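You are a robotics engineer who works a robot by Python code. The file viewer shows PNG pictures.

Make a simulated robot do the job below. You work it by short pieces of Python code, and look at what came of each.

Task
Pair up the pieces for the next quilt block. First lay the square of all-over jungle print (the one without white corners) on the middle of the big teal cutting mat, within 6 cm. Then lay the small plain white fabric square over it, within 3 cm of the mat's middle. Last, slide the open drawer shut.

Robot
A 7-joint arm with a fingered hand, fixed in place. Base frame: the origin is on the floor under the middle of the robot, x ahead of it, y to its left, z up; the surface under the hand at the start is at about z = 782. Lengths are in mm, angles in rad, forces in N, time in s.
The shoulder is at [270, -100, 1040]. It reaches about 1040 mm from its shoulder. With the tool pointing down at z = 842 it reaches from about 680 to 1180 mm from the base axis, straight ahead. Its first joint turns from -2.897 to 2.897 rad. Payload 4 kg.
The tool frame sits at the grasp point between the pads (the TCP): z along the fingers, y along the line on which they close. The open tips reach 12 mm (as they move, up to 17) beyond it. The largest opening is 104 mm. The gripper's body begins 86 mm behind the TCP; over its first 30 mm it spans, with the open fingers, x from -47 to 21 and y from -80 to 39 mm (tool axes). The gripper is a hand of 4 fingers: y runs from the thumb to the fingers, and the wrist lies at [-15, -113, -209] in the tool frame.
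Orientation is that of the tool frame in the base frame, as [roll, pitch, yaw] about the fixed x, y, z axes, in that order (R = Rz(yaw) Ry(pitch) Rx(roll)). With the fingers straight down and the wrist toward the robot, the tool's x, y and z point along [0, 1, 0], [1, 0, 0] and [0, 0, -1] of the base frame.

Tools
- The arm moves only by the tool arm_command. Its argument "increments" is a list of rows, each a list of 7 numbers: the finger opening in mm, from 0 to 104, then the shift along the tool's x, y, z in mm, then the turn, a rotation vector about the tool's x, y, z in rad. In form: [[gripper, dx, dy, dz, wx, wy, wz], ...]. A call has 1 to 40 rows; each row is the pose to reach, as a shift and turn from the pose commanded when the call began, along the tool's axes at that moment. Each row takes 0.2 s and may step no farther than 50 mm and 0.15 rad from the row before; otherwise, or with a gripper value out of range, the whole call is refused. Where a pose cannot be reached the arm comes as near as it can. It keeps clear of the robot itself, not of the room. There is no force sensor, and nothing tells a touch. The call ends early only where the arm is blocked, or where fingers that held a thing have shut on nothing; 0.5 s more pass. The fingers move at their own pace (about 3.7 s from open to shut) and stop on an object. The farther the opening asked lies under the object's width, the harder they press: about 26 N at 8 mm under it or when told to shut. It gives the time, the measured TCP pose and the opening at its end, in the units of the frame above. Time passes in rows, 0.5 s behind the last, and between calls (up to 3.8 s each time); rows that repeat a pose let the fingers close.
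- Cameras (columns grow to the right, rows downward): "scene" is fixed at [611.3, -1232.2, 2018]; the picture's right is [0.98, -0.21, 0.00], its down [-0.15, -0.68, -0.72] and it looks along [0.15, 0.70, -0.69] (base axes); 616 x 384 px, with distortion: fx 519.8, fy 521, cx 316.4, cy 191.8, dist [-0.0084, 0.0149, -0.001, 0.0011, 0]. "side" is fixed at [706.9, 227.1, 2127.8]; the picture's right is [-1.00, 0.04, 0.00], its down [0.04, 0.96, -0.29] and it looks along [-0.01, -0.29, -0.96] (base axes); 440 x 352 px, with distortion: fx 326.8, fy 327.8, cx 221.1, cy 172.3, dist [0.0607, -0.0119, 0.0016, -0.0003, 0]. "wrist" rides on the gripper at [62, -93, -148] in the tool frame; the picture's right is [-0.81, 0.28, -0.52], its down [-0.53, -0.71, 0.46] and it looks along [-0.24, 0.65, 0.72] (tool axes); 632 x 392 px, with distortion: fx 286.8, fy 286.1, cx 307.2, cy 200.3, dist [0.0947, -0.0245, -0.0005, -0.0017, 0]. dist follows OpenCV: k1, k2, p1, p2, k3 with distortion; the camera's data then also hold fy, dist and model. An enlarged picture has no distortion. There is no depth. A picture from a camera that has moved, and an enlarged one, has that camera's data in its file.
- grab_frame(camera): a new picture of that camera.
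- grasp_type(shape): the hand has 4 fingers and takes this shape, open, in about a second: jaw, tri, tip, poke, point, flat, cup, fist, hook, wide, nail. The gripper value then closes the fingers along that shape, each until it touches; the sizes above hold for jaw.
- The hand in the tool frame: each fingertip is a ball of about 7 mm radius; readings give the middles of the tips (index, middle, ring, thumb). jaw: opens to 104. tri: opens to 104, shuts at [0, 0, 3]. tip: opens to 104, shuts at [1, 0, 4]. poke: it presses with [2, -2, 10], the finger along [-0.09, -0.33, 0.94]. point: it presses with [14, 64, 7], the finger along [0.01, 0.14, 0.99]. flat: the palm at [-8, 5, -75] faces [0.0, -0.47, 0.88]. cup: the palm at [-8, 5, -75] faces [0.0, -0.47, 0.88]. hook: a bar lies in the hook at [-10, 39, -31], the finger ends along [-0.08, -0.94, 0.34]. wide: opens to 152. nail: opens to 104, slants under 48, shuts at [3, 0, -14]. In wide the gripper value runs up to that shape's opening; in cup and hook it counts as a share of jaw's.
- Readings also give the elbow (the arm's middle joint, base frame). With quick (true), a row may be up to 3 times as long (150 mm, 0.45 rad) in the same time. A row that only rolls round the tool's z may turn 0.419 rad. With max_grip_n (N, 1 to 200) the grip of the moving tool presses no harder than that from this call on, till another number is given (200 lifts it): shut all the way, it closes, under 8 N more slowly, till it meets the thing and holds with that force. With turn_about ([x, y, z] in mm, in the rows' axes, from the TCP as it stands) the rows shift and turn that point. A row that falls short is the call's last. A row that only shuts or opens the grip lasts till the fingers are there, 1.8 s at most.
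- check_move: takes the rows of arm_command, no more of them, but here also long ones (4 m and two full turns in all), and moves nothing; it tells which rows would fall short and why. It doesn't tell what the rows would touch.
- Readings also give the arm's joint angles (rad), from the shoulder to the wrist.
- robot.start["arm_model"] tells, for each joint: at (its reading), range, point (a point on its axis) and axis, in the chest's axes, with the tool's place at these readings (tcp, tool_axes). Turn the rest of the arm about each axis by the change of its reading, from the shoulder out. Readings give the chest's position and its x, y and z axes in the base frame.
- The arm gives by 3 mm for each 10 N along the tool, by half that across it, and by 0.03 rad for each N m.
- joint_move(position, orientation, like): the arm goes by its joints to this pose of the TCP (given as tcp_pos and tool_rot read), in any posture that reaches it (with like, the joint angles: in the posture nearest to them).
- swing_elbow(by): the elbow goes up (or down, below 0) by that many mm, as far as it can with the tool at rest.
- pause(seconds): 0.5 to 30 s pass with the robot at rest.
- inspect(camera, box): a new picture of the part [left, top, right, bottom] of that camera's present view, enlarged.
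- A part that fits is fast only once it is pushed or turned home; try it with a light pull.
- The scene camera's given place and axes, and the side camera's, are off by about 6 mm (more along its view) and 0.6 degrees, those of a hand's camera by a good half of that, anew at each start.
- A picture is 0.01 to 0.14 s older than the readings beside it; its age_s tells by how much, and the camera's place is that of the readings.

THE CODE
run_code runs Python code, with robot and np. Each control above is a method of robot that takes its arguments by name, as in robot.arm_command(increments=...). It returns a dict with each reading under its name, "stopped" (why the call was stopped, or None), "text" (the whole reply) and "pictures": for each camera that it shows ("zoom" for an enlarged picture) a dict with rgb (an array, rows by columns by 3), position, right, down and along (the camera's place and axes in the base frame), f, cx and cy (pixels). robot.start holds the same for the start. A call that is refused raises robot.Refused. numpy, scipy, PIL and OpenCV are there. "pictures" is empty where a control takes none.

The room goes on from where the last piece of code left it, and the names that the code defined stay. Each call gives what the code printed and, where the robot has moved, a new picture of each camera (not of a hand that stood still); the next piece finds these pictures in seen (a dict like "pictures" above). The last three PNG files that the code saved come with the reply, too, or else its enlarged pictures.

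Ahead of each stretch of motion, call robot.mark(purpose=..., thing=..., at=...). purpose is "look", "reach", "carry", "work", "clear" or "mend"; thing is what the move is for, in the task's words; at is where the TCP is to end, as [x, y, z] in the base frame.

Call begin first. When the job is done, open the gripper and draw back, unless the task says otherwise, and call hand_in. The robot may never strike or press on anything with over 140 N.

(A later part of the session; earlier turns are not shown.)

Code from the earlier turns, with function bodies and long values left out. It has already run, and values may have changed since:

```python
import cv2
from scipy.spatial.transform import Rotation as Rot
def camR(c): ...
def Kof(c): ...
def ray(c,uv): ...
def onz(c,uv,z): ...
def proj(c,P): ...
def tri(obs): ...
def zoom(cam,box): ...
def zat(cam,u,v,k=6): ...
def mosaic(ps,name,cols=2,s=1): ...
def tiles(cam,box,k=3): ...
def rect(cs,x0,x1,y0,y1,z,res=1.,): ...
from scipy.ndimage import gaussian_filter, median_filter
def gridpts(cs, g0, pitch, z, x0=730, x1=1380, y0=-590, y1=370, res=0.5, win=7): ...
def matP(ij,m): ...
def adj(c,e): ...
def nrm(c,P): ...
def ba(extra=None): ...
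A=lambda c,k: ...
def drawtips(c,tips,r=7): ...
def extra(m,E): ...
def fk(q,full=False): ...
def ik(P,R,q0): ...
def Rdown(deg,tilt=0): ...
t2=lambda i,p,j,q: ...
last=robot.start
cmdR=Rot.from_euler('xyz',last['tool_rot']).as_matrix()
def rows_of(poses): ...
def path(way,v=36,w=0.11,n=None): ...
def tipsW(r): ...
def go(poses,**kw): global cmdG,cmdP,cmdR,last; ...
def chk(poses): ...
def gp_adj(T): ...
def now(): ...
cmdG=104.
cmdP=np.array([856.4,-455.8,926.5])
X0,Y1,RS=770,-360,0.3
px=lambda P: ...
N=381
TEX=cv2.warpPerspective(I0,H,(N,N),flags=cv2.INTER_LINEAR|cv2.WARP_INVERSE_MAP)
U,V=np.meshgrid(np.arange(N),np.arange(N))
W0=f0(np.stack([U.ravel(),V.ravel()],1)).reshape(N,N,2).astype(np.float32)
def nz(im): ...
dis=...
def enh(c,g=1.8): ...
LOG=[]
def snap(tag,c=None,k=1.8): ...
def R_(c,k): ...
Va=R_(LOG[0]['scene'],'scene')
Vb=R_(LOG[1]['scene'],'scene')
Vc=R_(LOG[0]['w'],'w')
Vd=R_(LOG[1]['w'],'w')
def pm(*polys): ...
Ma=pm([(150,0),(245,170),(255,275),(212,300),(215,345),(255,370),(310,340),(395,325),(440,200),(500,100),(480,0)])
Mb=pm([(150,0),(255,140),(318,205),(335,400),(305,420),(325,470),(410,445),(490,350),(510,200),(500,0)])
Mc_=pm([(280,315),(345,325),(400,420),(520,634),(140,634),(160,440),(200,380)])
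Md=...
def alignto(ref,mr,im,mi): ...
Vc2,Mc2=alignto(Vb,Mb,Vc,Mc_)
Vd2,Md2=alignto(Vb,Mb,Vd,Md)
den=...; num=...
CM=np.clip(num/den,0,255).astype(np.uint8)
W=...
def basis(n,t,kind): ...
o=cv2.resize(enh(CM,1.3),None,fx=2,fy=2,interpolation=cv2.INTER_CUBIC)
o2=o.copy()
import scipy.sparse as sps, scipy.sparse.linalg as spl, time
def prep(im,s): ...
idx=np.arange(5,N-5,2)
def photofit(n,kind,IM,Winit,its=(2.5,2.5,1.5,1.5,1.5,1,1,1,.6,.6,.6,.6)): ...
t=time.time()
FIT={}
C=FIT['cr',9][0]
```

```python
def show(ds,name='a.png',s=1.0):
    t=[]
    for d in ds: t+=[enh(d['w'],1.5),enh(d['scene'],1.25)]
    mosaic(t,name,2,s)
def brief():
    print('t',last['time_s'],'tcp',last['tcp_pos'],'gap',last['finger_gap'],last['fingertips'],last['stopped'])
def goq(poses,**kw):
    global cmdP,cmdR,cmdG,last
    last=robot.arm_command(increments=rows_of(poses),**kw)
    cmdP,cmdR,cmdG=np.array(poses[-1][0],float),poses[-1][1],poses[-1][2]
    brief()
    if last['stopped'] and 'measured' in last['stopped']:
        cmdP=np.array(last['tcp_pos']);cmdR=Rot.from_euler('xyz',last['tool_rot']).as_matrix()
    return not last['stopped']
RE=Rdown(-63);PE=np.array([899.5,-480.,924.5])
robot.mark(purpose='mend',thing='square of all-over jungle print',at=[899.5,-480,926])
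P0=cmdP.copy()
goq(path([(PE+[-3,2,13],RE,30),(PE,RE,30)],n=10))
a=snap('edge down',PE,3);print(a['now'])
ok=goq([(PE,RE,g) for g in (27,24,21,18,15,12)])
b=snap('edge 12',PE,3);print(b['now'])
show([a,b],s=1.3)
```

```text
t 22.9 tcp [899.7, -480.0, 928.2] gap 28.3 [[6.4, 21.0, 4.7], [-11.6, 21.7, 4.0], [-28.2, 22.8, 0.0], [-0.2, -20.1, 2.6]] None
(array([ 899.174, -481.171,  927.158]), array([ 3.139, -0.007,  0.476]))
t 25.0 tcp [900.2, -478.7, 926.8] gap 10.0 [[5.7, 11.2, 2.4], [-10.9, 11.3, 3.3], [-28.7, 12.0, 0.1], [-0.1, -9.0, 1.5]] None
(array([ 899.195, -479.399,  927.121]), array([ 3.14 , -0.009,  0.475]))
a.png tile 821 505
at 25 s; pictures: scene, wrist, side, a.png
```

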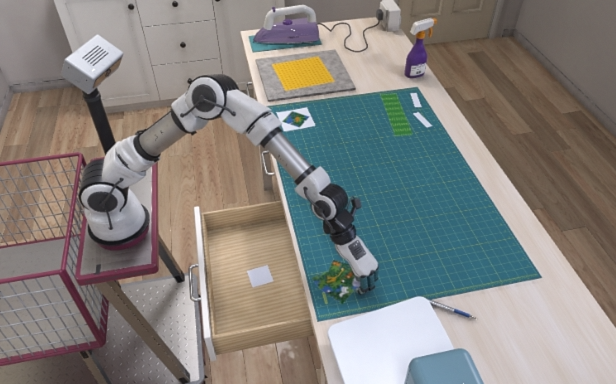

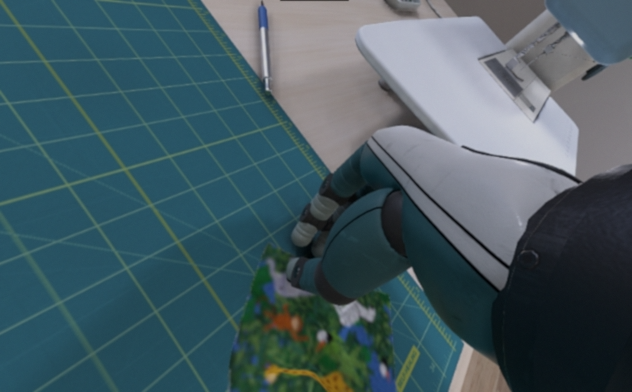

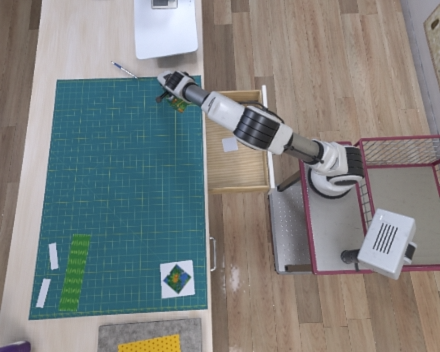

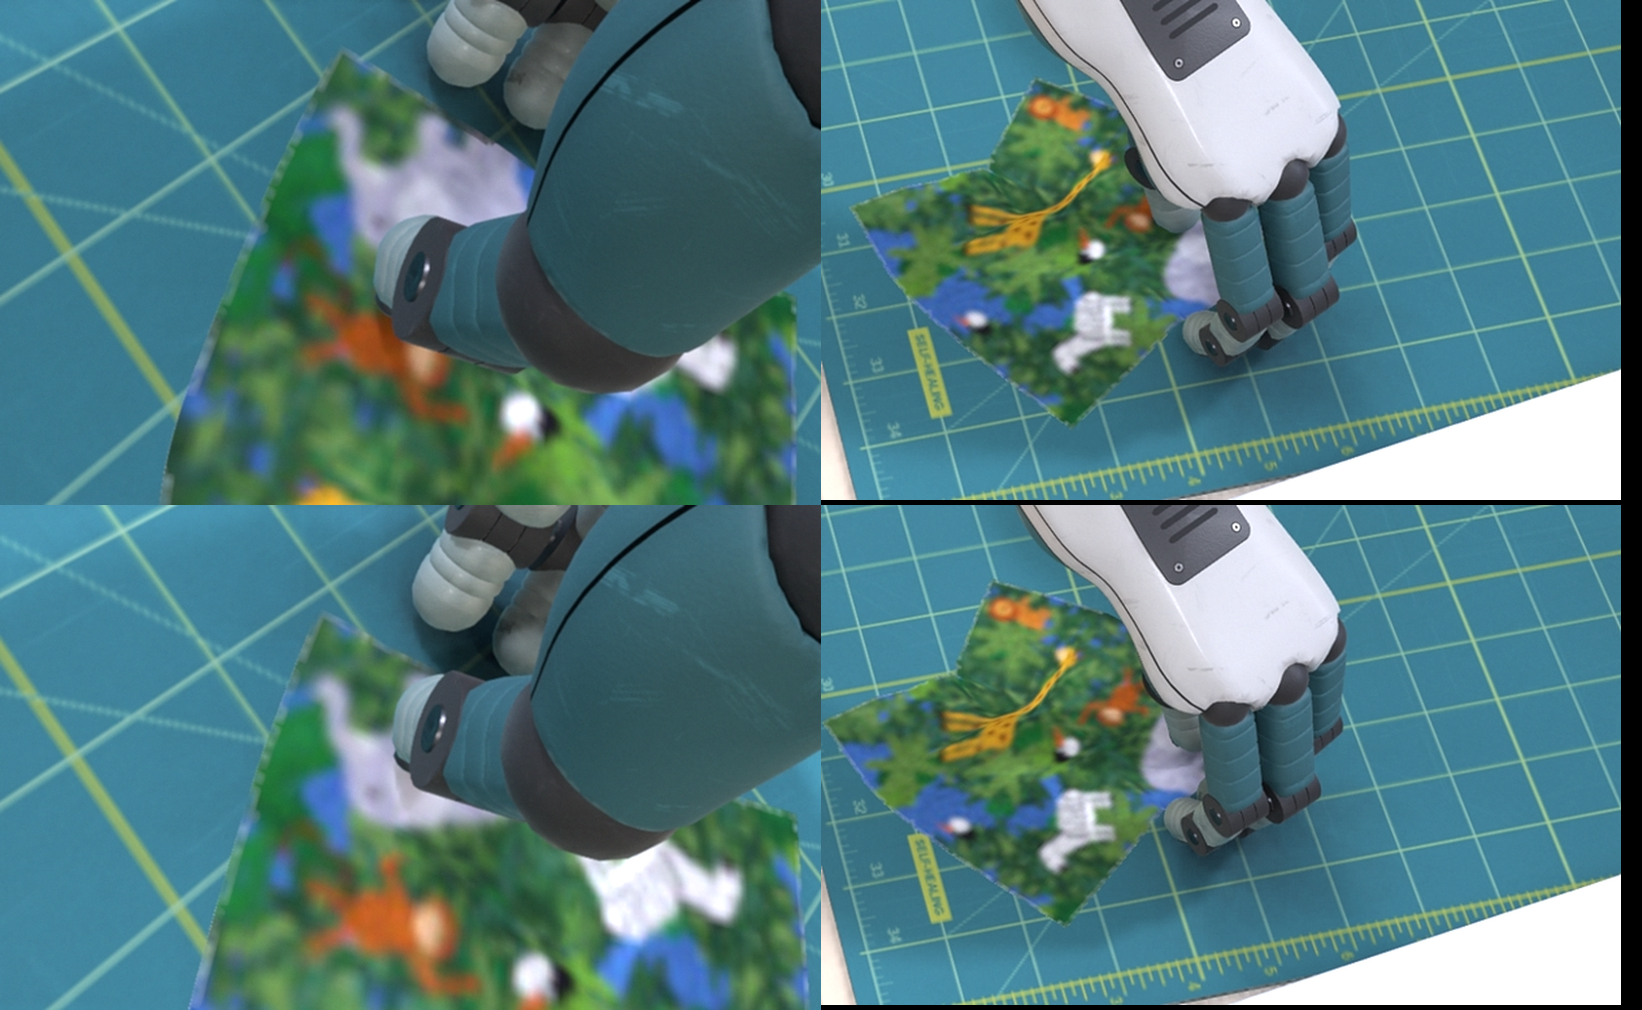

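```python
sift=cv2.SIFT_create(contrastThreshold=0.01)
def rigid(ref,im,verbose=True):
    g=lambda x: cv2.createCLAHE(2,(4,4)).apply(np.ascontiguousarray(x[...,0]))
    k1,d1=sift.detectAndCompute(g(ref),None);k2,d2=sift.detectAndCompute(g(im),None)
    ms=[m for m,n in cv2.BFMatcher().knnMatch(d1,d2,2) if m.distance<.7*n.distance]
    p=np.float32([k1[m.queryIdx].pt for m in ms]);q=np.float32([k2[m.trainIdx].pt for m in ms])
    poly=np.r_[W[0],W[:,-1],W[-1,::-1],W[::-1,0]].astype(np.float32)
    k=[cv2.pointPolygonTest(poly,(float(x),float(y)),False)>0 for x,y in p];p,q=p[k],q[k]
    M,inl=cv2.estimateAffinePartial2D(p,q,ransacReprojThreshold=2)
    if verbose: print('inl',inl.sum(),len(p),'rot',np.degrees(np.arctan2(M[1,0],M[0,0])),'sc',np.hypot(M[1,0],M[0,0]),'shift mm',(M@[300,330,1]-[300,330])*RS)
    return M
def tips_of(d):
    return d['now'][0]+np.array(d['last']['fingertips'])@Rot.from_euler('xyz',d['now'][1]).as_matrix().T
o=cv2.resize(enh(CM,1.3),None,fx=2,fy=2,interpolation=cv2.INTER_CUBIC);ims=[]
for d,col in((a,(255,0,0)),(b,(255,255,0))):
    im=R_(d['scene'],'scene');M=rigid(CM,im);Mi=cv2.invertAffineTransform(M)
    t=px(tips_of(d));print(tips_of(d))
    for p in t:
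        q=Mi@np.r_[p,1];cv2.circle(o,tuple((2*q).astype(int)),int(2*7/RS),col,2);cv2.circle(o,tuple((2*q).astype(int)),3,col,2)
    for im in (enh(im,1.3),enh(R_(d['w'],'w'),1.6)):
        for p in t: cv2.circle(im,tuple(p.astype(int)),int(7/RS),col,1)
        ims.append(im)
for p in px(np.array([[863.5,-451],[847.2,-460.6],[835.2,-470.8],[854.7,-453.7]])): cv2.circle(o,tuple((2*p).astype(int)),int(2*7/RS),(255,0,255),2)
mosaic([o],'a.png',1,0.8);mosaic(ims,'b.png',2)
```

```text
inl 286 298 rot 0.6126400861478916 sc 0.9996672311517064 shift mm [0.564 0.287]
[[ 914.519 -496.899  922.552]
 [ 898.834 -505.768  923.12 ]
 [ 884.552 -514.355  926.998]
 [ 889.809 -463.391  924.512]]
inl 279 294 rot -4.5339354594578385 sc 0.9984664092644303 shift mm [-7.211 -4.38 ]
[[ 909.411 -486.741  924.791]
 [ 894.706 -494.426  923.743]
 [ 879.174 -503.205  926.786]
 [ 895.    -471.439  925.605]]
a.png tile 1014 1014
b.png tile 634 634
at 25 s; pictures: a.png, b.png
```

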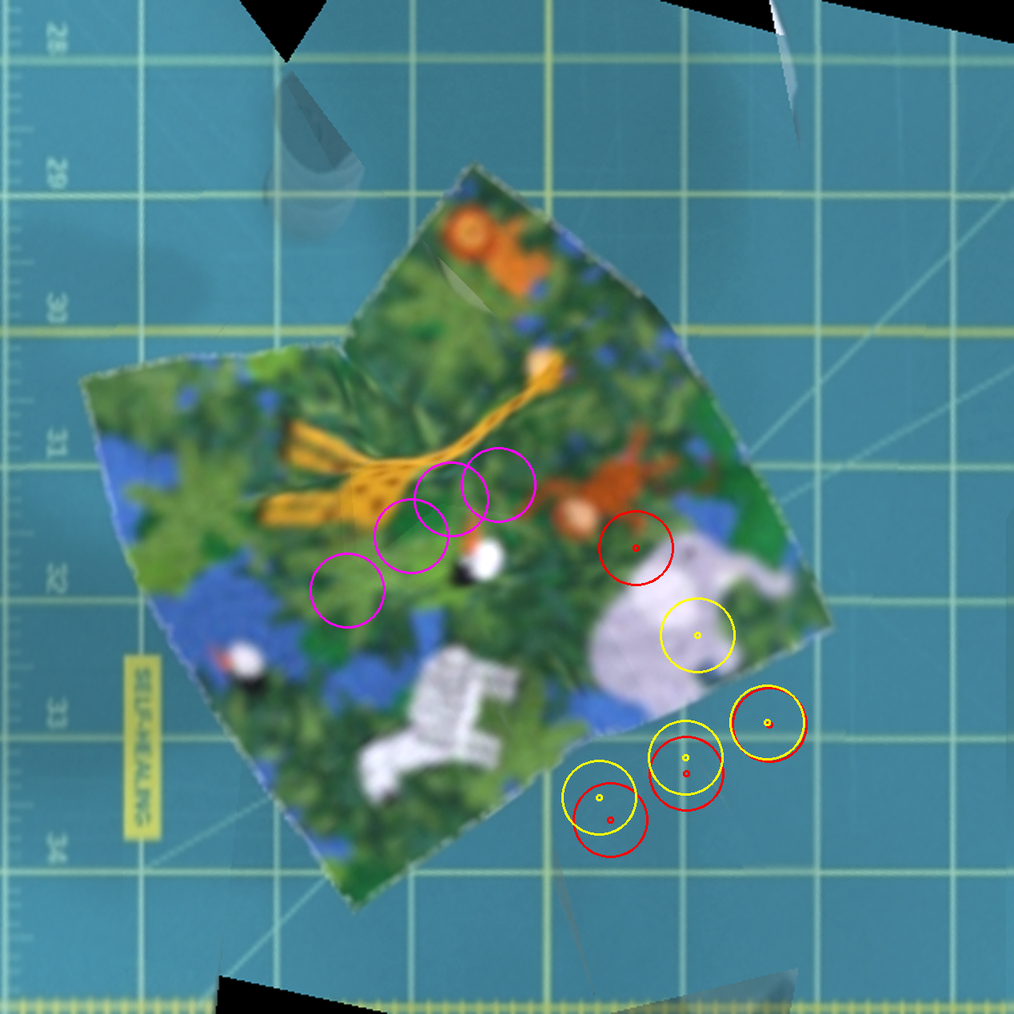

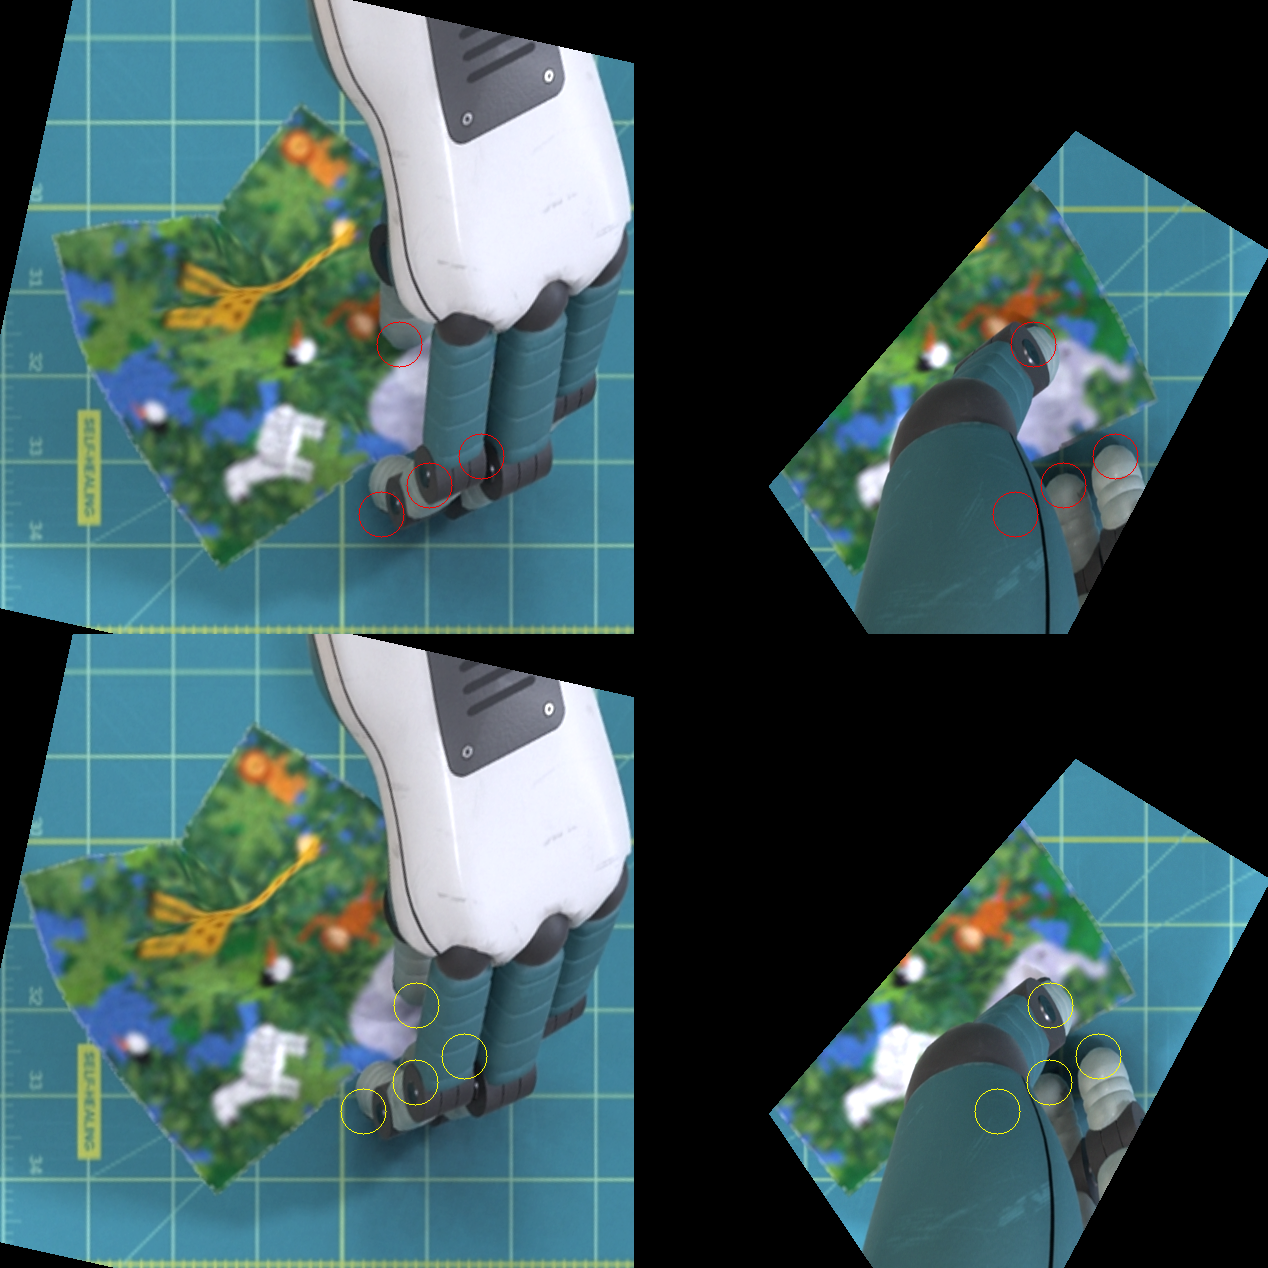

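```python
import re,ast
def tipsT():
    t=robot.check_move(increments=[[cmdG,0,0,0,0,0,0]])['text']
    T=np.array(ast.literal_eval(t.split('(base frame): ')[1].split('\n')[0]));return (T-cmdP)@cmdR
print(tipsT())
robot.mark(purpose='reach',thing='square of all-over jungle print',at=[899.5,-480,926])
ok=goq([(PE,RE,g) for g in (9,6,3,3)],max_grip_n=8)
c=snap('edge 3',PE,3);print(c['now']);print(tipsT())
rigid(CM,R_(c['scene'],'scene'))
show([b,c],s=1.3)
```

```text
[[  6.178  11.004   3.5  ]
 [-10.365  10.431   3.5  ]
 [-27.816  11.64   -0.5  ]
 [  0.547 -13.189   1.5  ]]
t 27.1 tcp [900.1, -478.9, 926.5] gap 5.4 [[5.9, 6.7, 3.1], [-11.3, 5.9, 3.0], [-28.6, 4.1, 0.3], [-0.1, -3.3, 0.5]] None
(array([ 898.929, -480.924,  925.771]), array([ 3.138, -0.01 ,  0.476]))
[[  6.666   5.641   2.5  ]
 [-10.768   4.614   2.5  ]
 [-28.203   3.587  -0.5  ]
 [  1.37   -3.791  -0.5  ]]
inl 282 289 rot -2.873161038444361 sc 0.9991071359040187 shift mm [-5.661 -3.446]
a.png tile 821 505
at 27 s; pictures: scene, wrist, side, a.png
```

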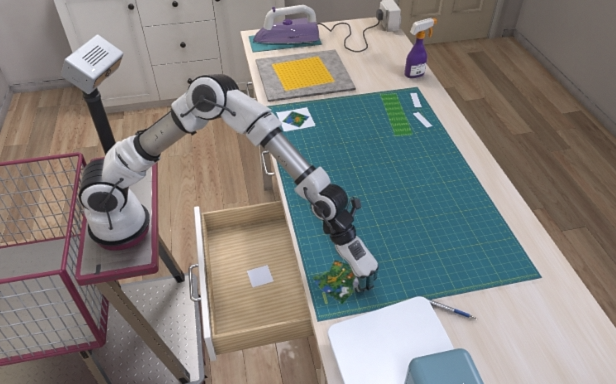

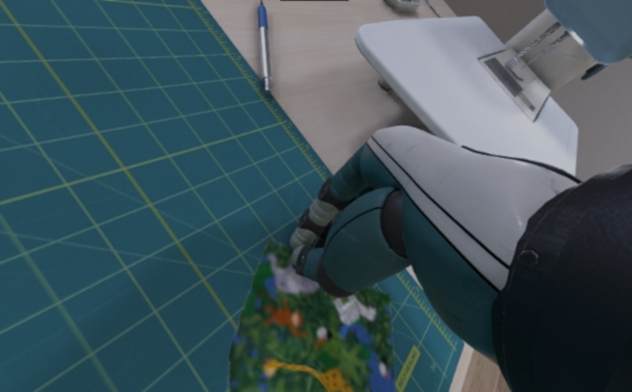

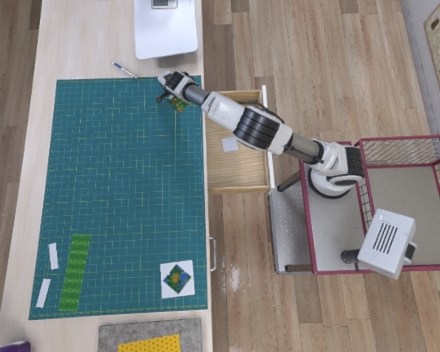

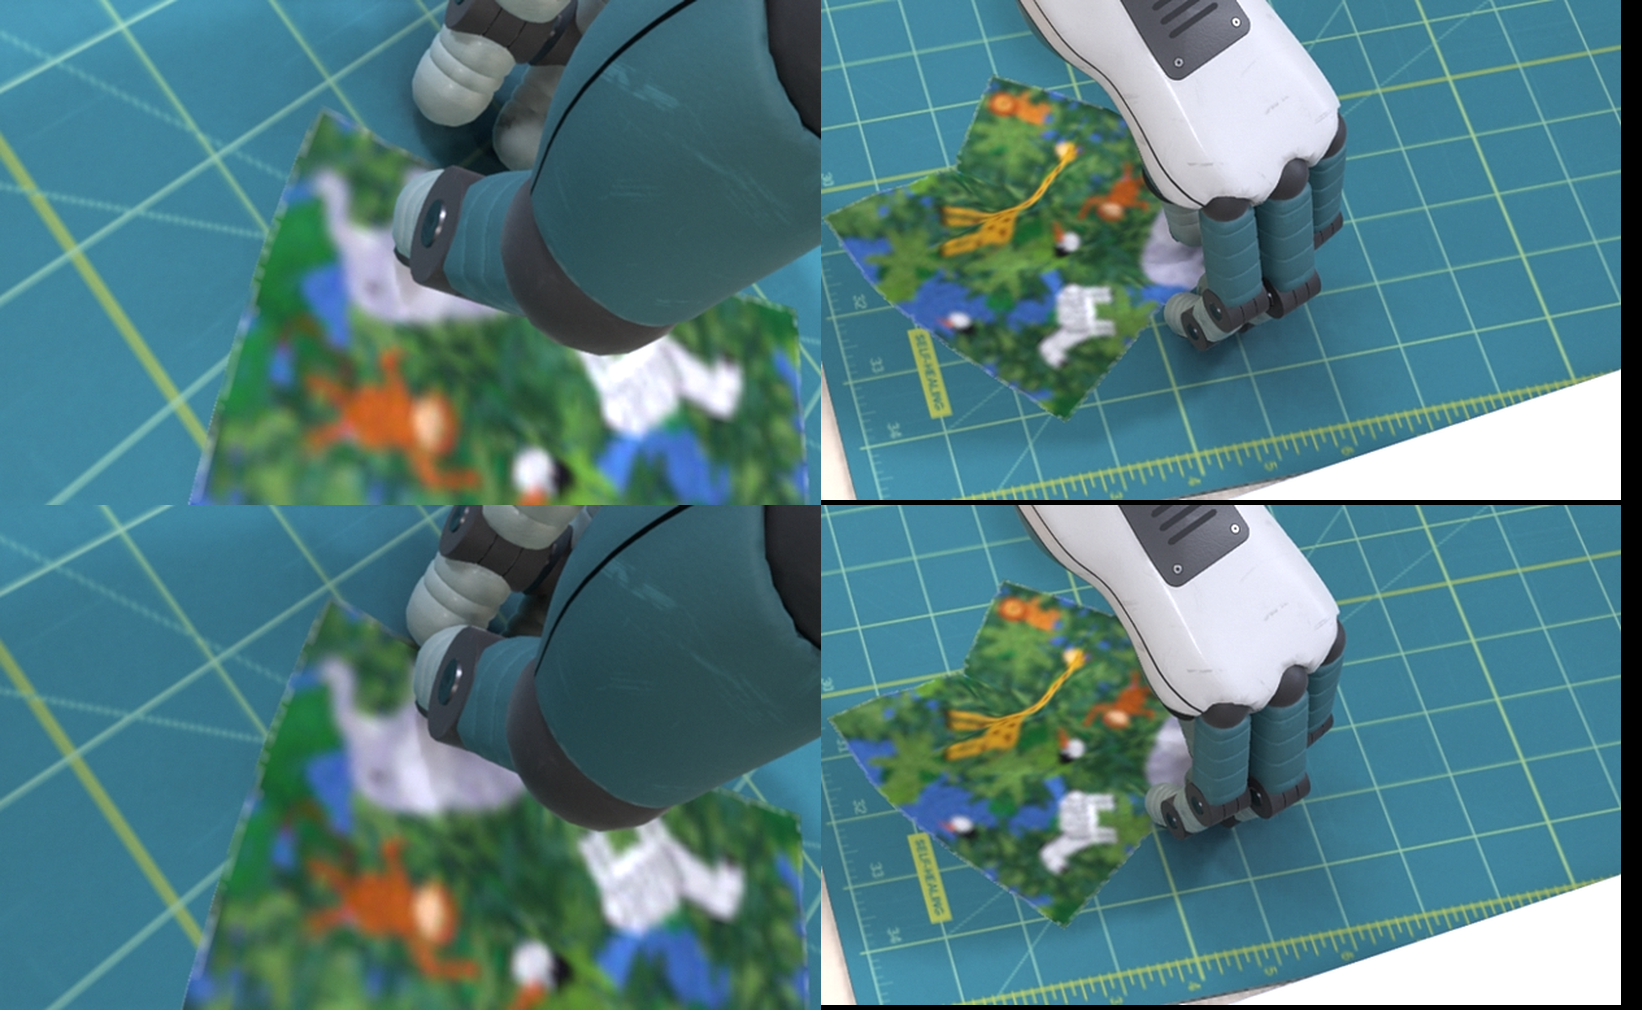

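```python
robot.mark(purpose='carry',thing='square of all-over jungle print',at=[899.5,-480,942])
ok=goq([(np.r_[PE[:2],z],RE,3) for z in (928,932,937,942)])
d=snap('edge lift',PE,3);print(d['now']);print(tipsT())
show([c,d],s=1.3)
```

```text
t 28.4 tcp [900.1, -479.0, 943.6] gap 2.8 [[6.8, 8.3, 4.5], [-10.6, 8.4, 3.6], [-28.3, 9.2, 1.3], [-0.3, -9.1, 3.8]] None
(array([ 899.527, -479.228,  941.415]), array([ 3.141, -0.009,  0.474]))
[[  7.103   6.986   4.   ]
 [-10.785   6.85    4.   ]
 [-27.782   7.168   1.   ]
 [  0.076 -10.062   3.   ]]
a.png tile 821 505
at 28 s; pictures: scene, wrist, side, a.png
```

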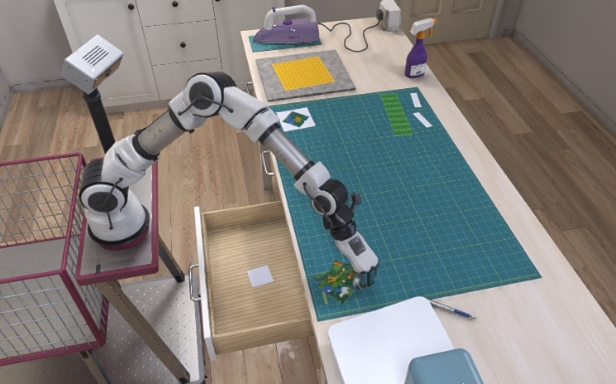

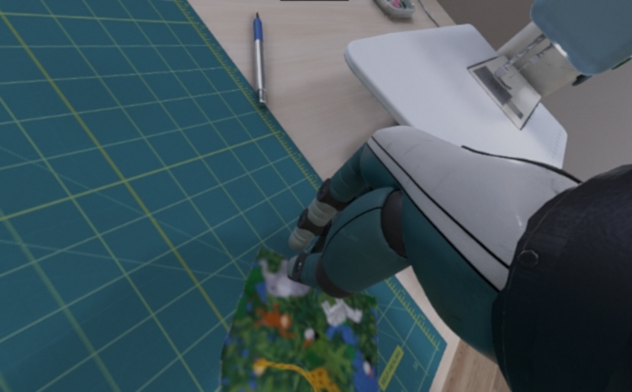

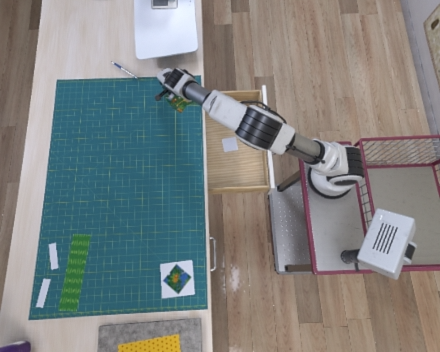

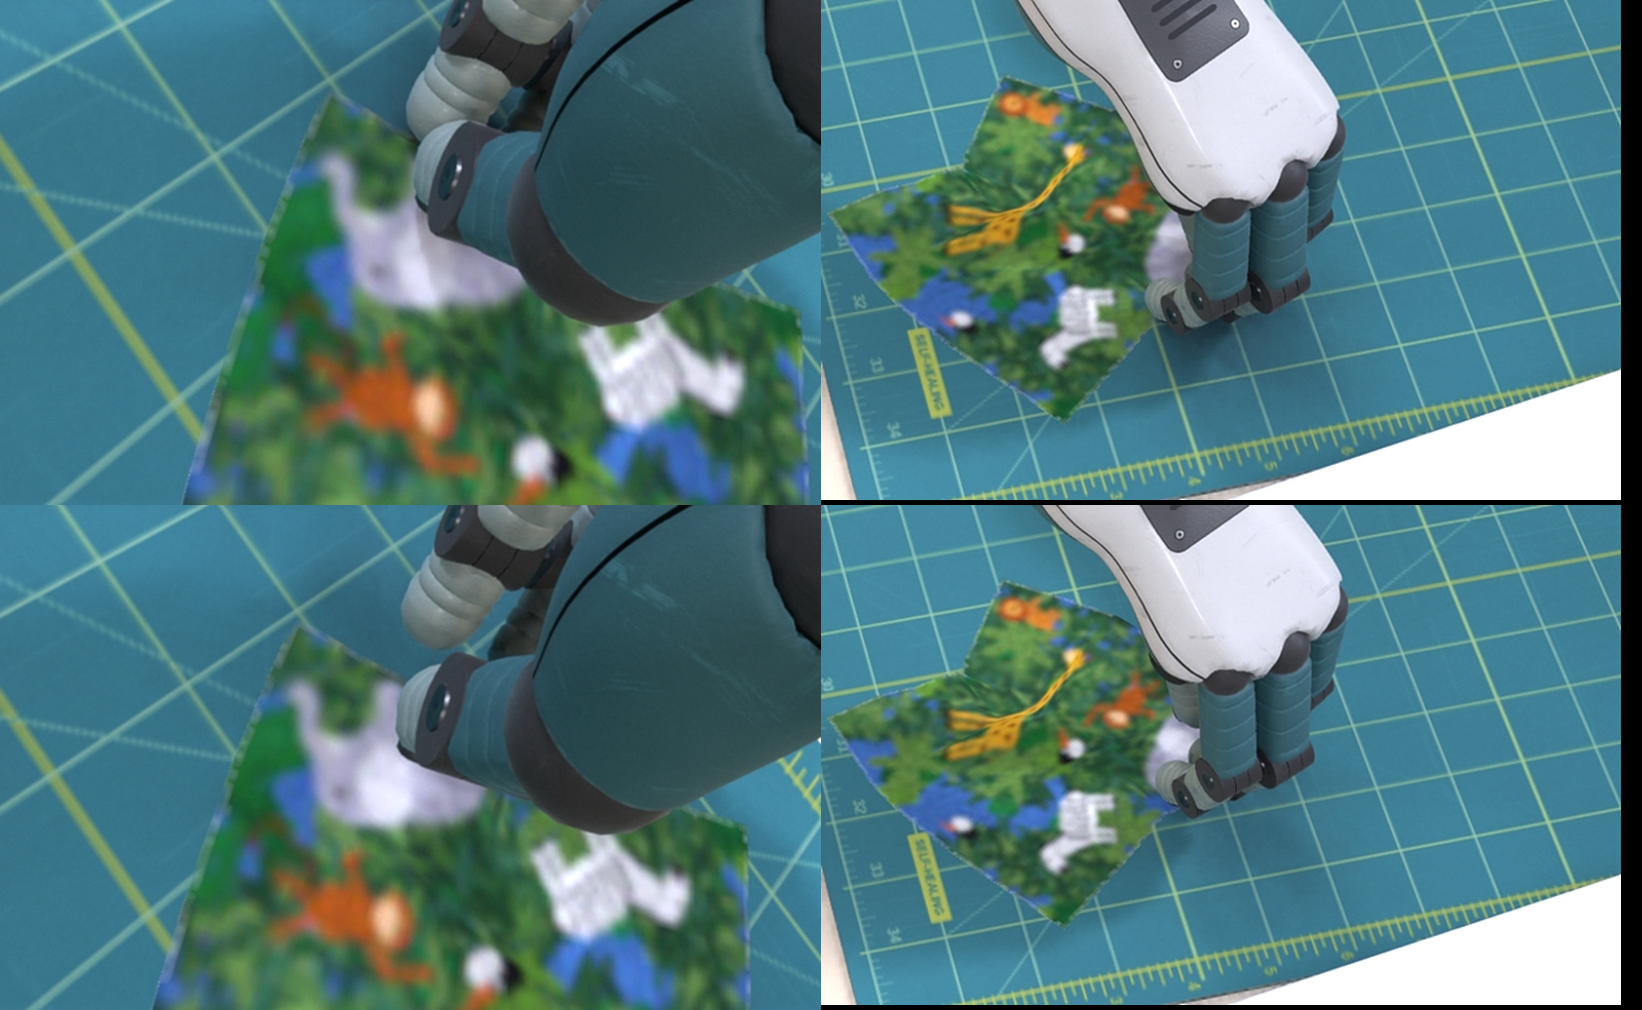

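```python
robot.mark(purpose='mend',thing='square of all-over jungle print',at=[899,-481,926])
PE2=np.array([899.,-481.5,925.3])
ok=goq([(np.r_[PE2[:2],z],RE,14) for z in (939,934,929,926.5,925.3)],max_grip_n=1.5)
a=snap('e2 down',PE,3);print(a['now']);print(tipsT());rigid(CM,R_(a['scene'],'scene'))
ok=goq([(PE2,RE,g) for g in (11,8,4,4)])
b=snap('e2 shut',PE,3);print(b['now']);print(tipsT());rigid(CM,R_(b['scene'],'scene'))
show([a,b],s=1.3)
```

```text
t 29.5 tcp [899.2, -480.1, 928.2] gap 14.4 [[5.9, 14.0, 4.0], [-11.4, 13.9, 4.6], [-28.1, 13.5, 1.0], [0.4, -14.9, 3.0]] None
(array([ 898.559, -481.512,  926.982]), array([ 3.141, -0.007,  0.475]))
[[  5.942  12.567   3.3  ]
 [-11.055  12.886   4.3  ]
 [-27.598  12.313   1.3  ]
 [  0.346 -16.098   3.3  ]]
inl 286 294 rot -2.8858697808170457 sc 0.9987655358852741 shift mm [-5.623 -3.466]
t 40.1 tcp [899.5, -479.6, 928.1] gap 14.5 [[6.5, 11.6, 2.7], [-11.4, 13.9, 4.6], [-28.4, 7.5, 0.6], [-0.1, -13.9, 2.6]] None
(array([ 899.65 , -481.451,  926.209]), array([-3.139, -0.008,  0.477]))
[[  5.959  10.331   2.3  ]
 [-11.055  12.886   4.3  ]
 [-28.001   6.496   1.3  ]
 [ -0.108 -15.207   3.3  ]]
inl 241 273 rot -2.719942794481537 sc 0.9998270305582125 shift mm [-5.149 -3.217]
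a.png tile 821 505
at 42 s; pictures: scene, wrist, side, a.png
```

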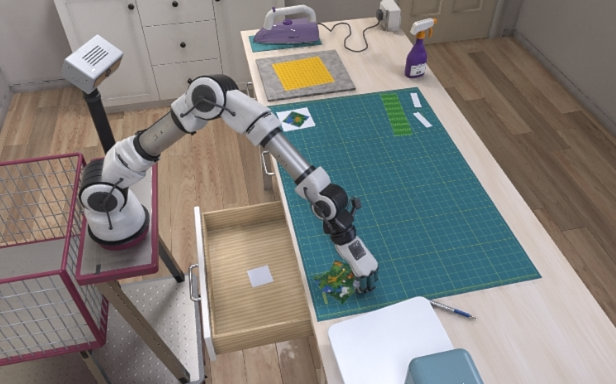

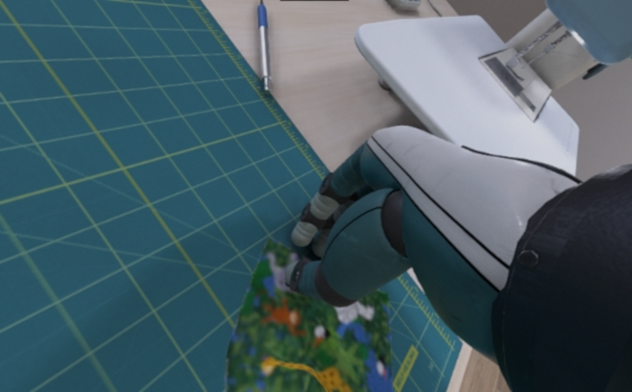

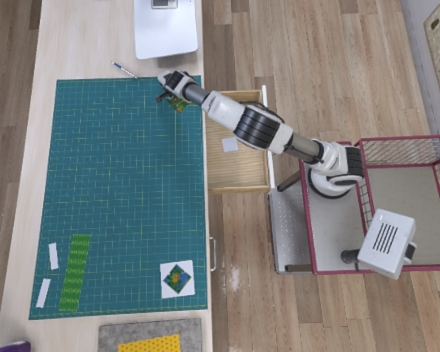

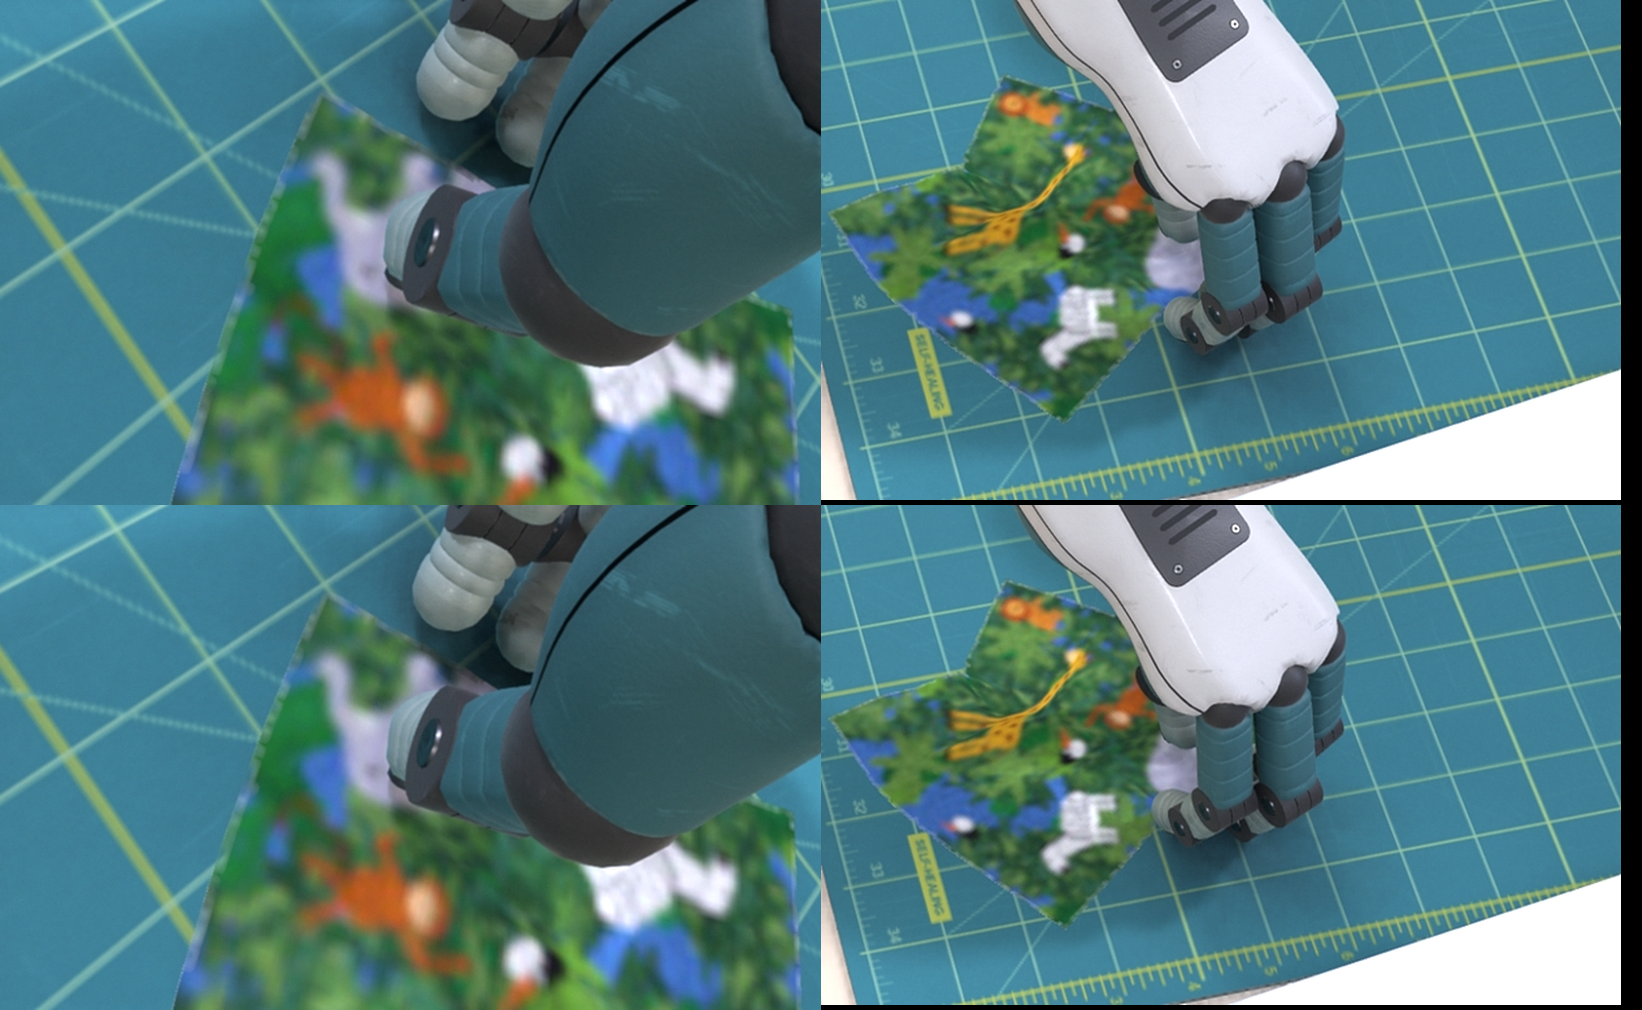

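```python
print([ (i,d['tag']) for i,d in enumerate(LOG)])
def R2(d,box=(840,935,-525,-430),res=0.15): return rect([A(d['w'],'w')],*box,915,res)
def resid(d0,d1):
    i0,i1=R2(d0),R2(d1)
    g=lambda x: cv2.createCLAHE(2,(4,4)).apply(np.ascontiguousarray(x[...,0]))
    k1,e1=sift.detectAndCompute(g(i0),None);k2,e2=sift.detectAndCompute(g(i1),None)
    ms=[m for m,n in cv2.BFMatcher().knnMatch(e1,e2,2) if m.distance<.7*n.distance]
    p=np.float32([k1[m.queryIdx].pt for m in ms]);q=np.float32([k2[m.trainIdx].pt for m in ms])
    M,inl=cv2.estimateAffinePartial2D(p,q,ransacReprojThreshold=3)
    w=cv2.warpAffine(i1,M,i0.shape[1::-1],flags=cv2.INTER_LINEAR|cv2.WARP_INVERSE_MAP)
    f=lambda x: np.clip(x[...,:2].astype(float).mean(2)*2.2,0,255).astype(np.uint8)
    return np.stack([f(i0),f(w),f(w)],-1),enh(w,1.6)
ref=LOG[5]
out=[resid(ref,LOG[i]) for i in (2,3,4,7)]
mosaic([o[0] for o in out],'a.png',2);mosaic([o[1] for o in out],'b.png',2)
```

```text
[(0, 'lifted shut'), (1, 'open'), (2, 'edge down'), (3, 'edge 12'), (4, 'edge 3'), (5, 'edge lift'), (6, 'e2 down'), (7, 'e2 shut')]
a.png tile 634 634
b.png tile 634 634
at 42 s; pictures: a.png, b.png
```

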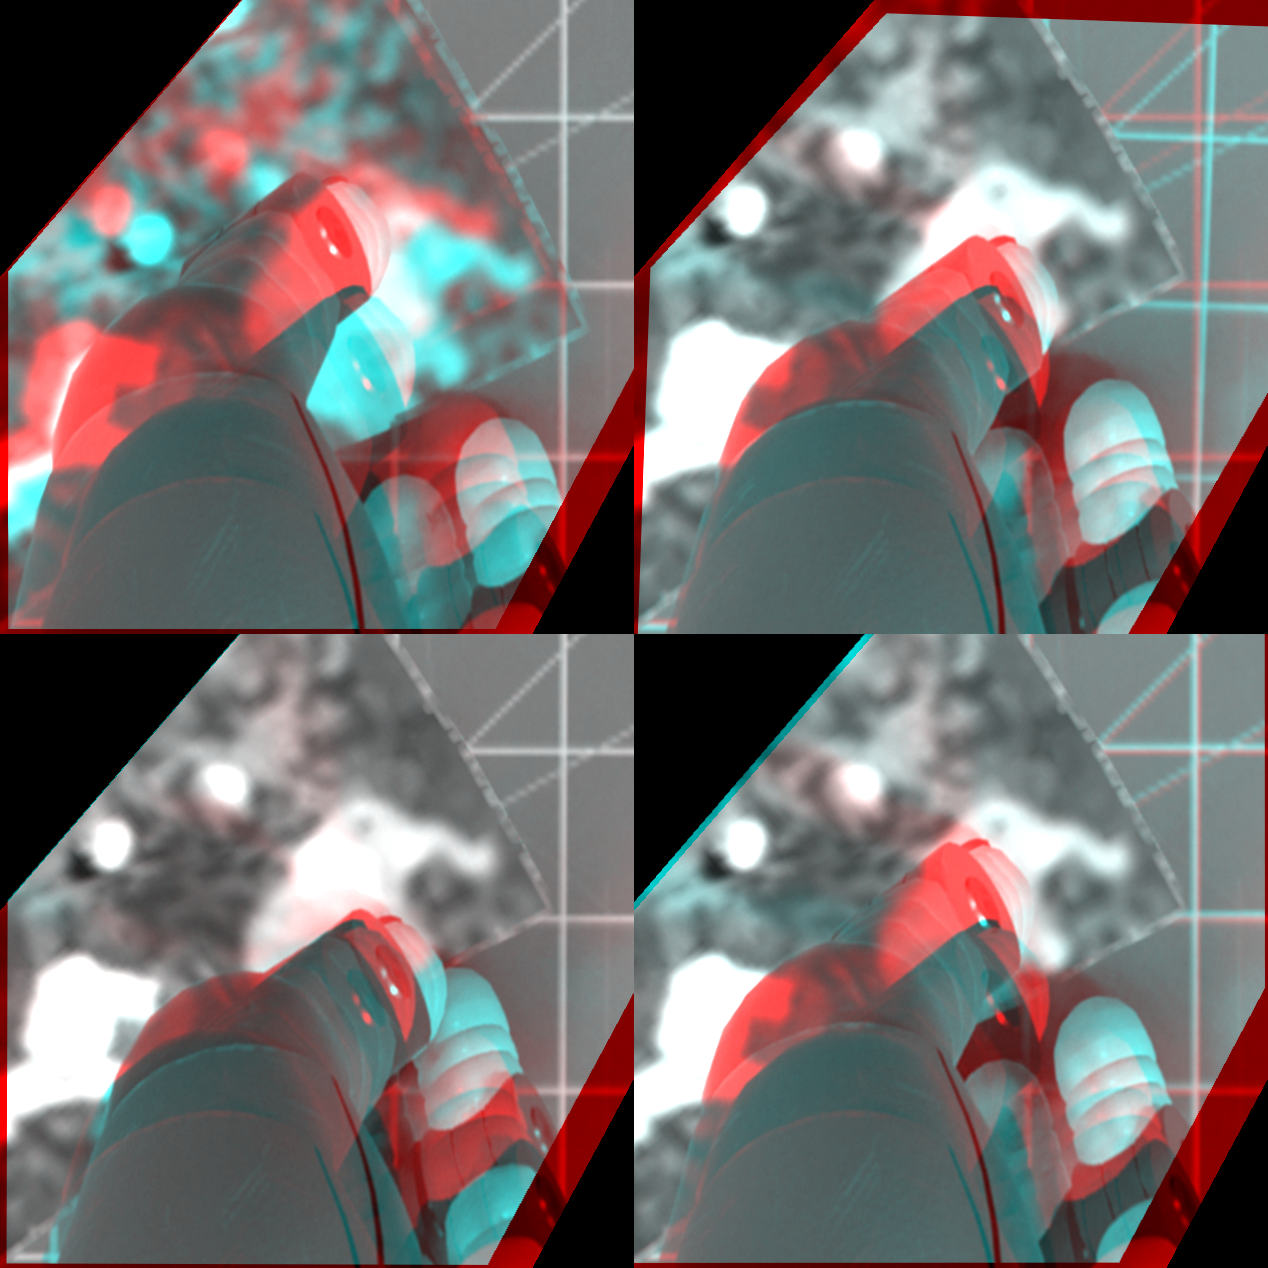

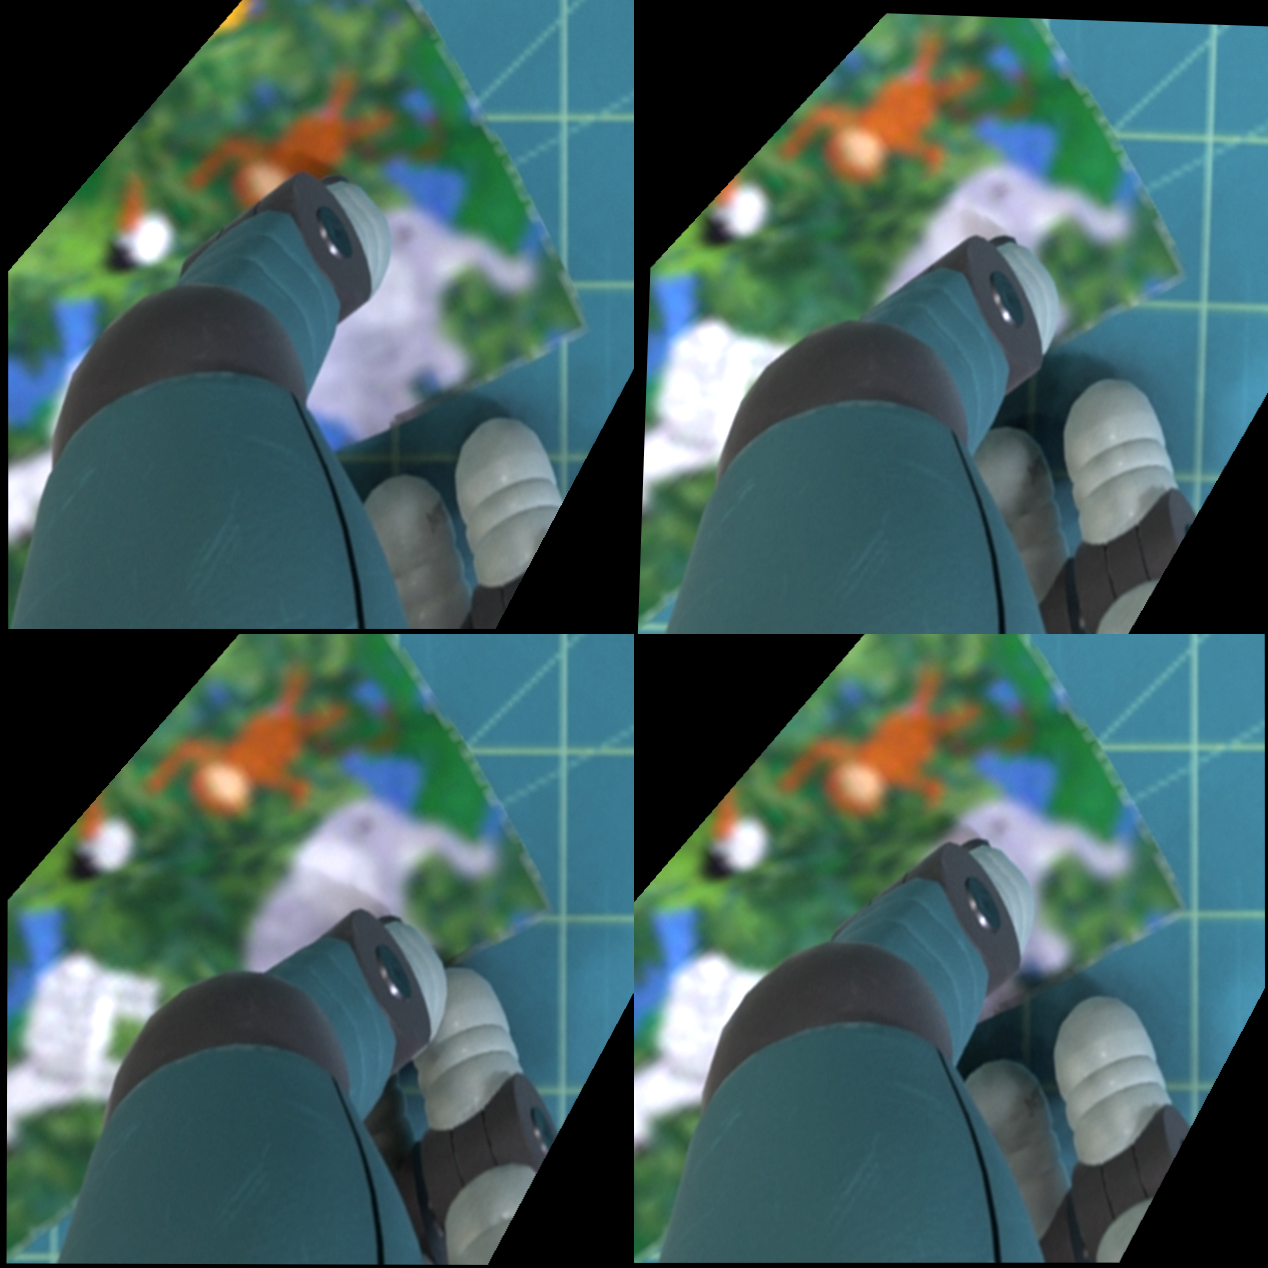

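```python
ok=goq([(np.r_[PE2[:2],929.],RE,4)])
c=snap('e2 up3',PE,3);print(c['now']);print(tipsT());rigid(CM,R_(c['scene'],'scene'))
show([b,c],s=1.3)
```

```text
t 45.0 tcp [897.4, -480.9, 929.2] gap 13.7 [[6.5, 11.6, 2.7], [-11.4, 13.9, 4.6], [-28.4, 7.5, 0.6], [-0.1, -12.9, 2.9]] None
(array([ 898.368, -481.289,  926.776]), array([-3.141, -0.008,  0.476]))
[[  6.413   9.44    4.   ]
 [-11.038  10.65    4.   ]
 [-27.564   7.841   1.   ]
 [  0.329 -13.862   3.   ]]
inl 267 288 rot -2.4315458599700146 sc 1.0001318171697577 shift mm [-5.225 -2.887]
a.png tile 821 505
at 45 s; pictures: scene, wrist, side, a.png
```

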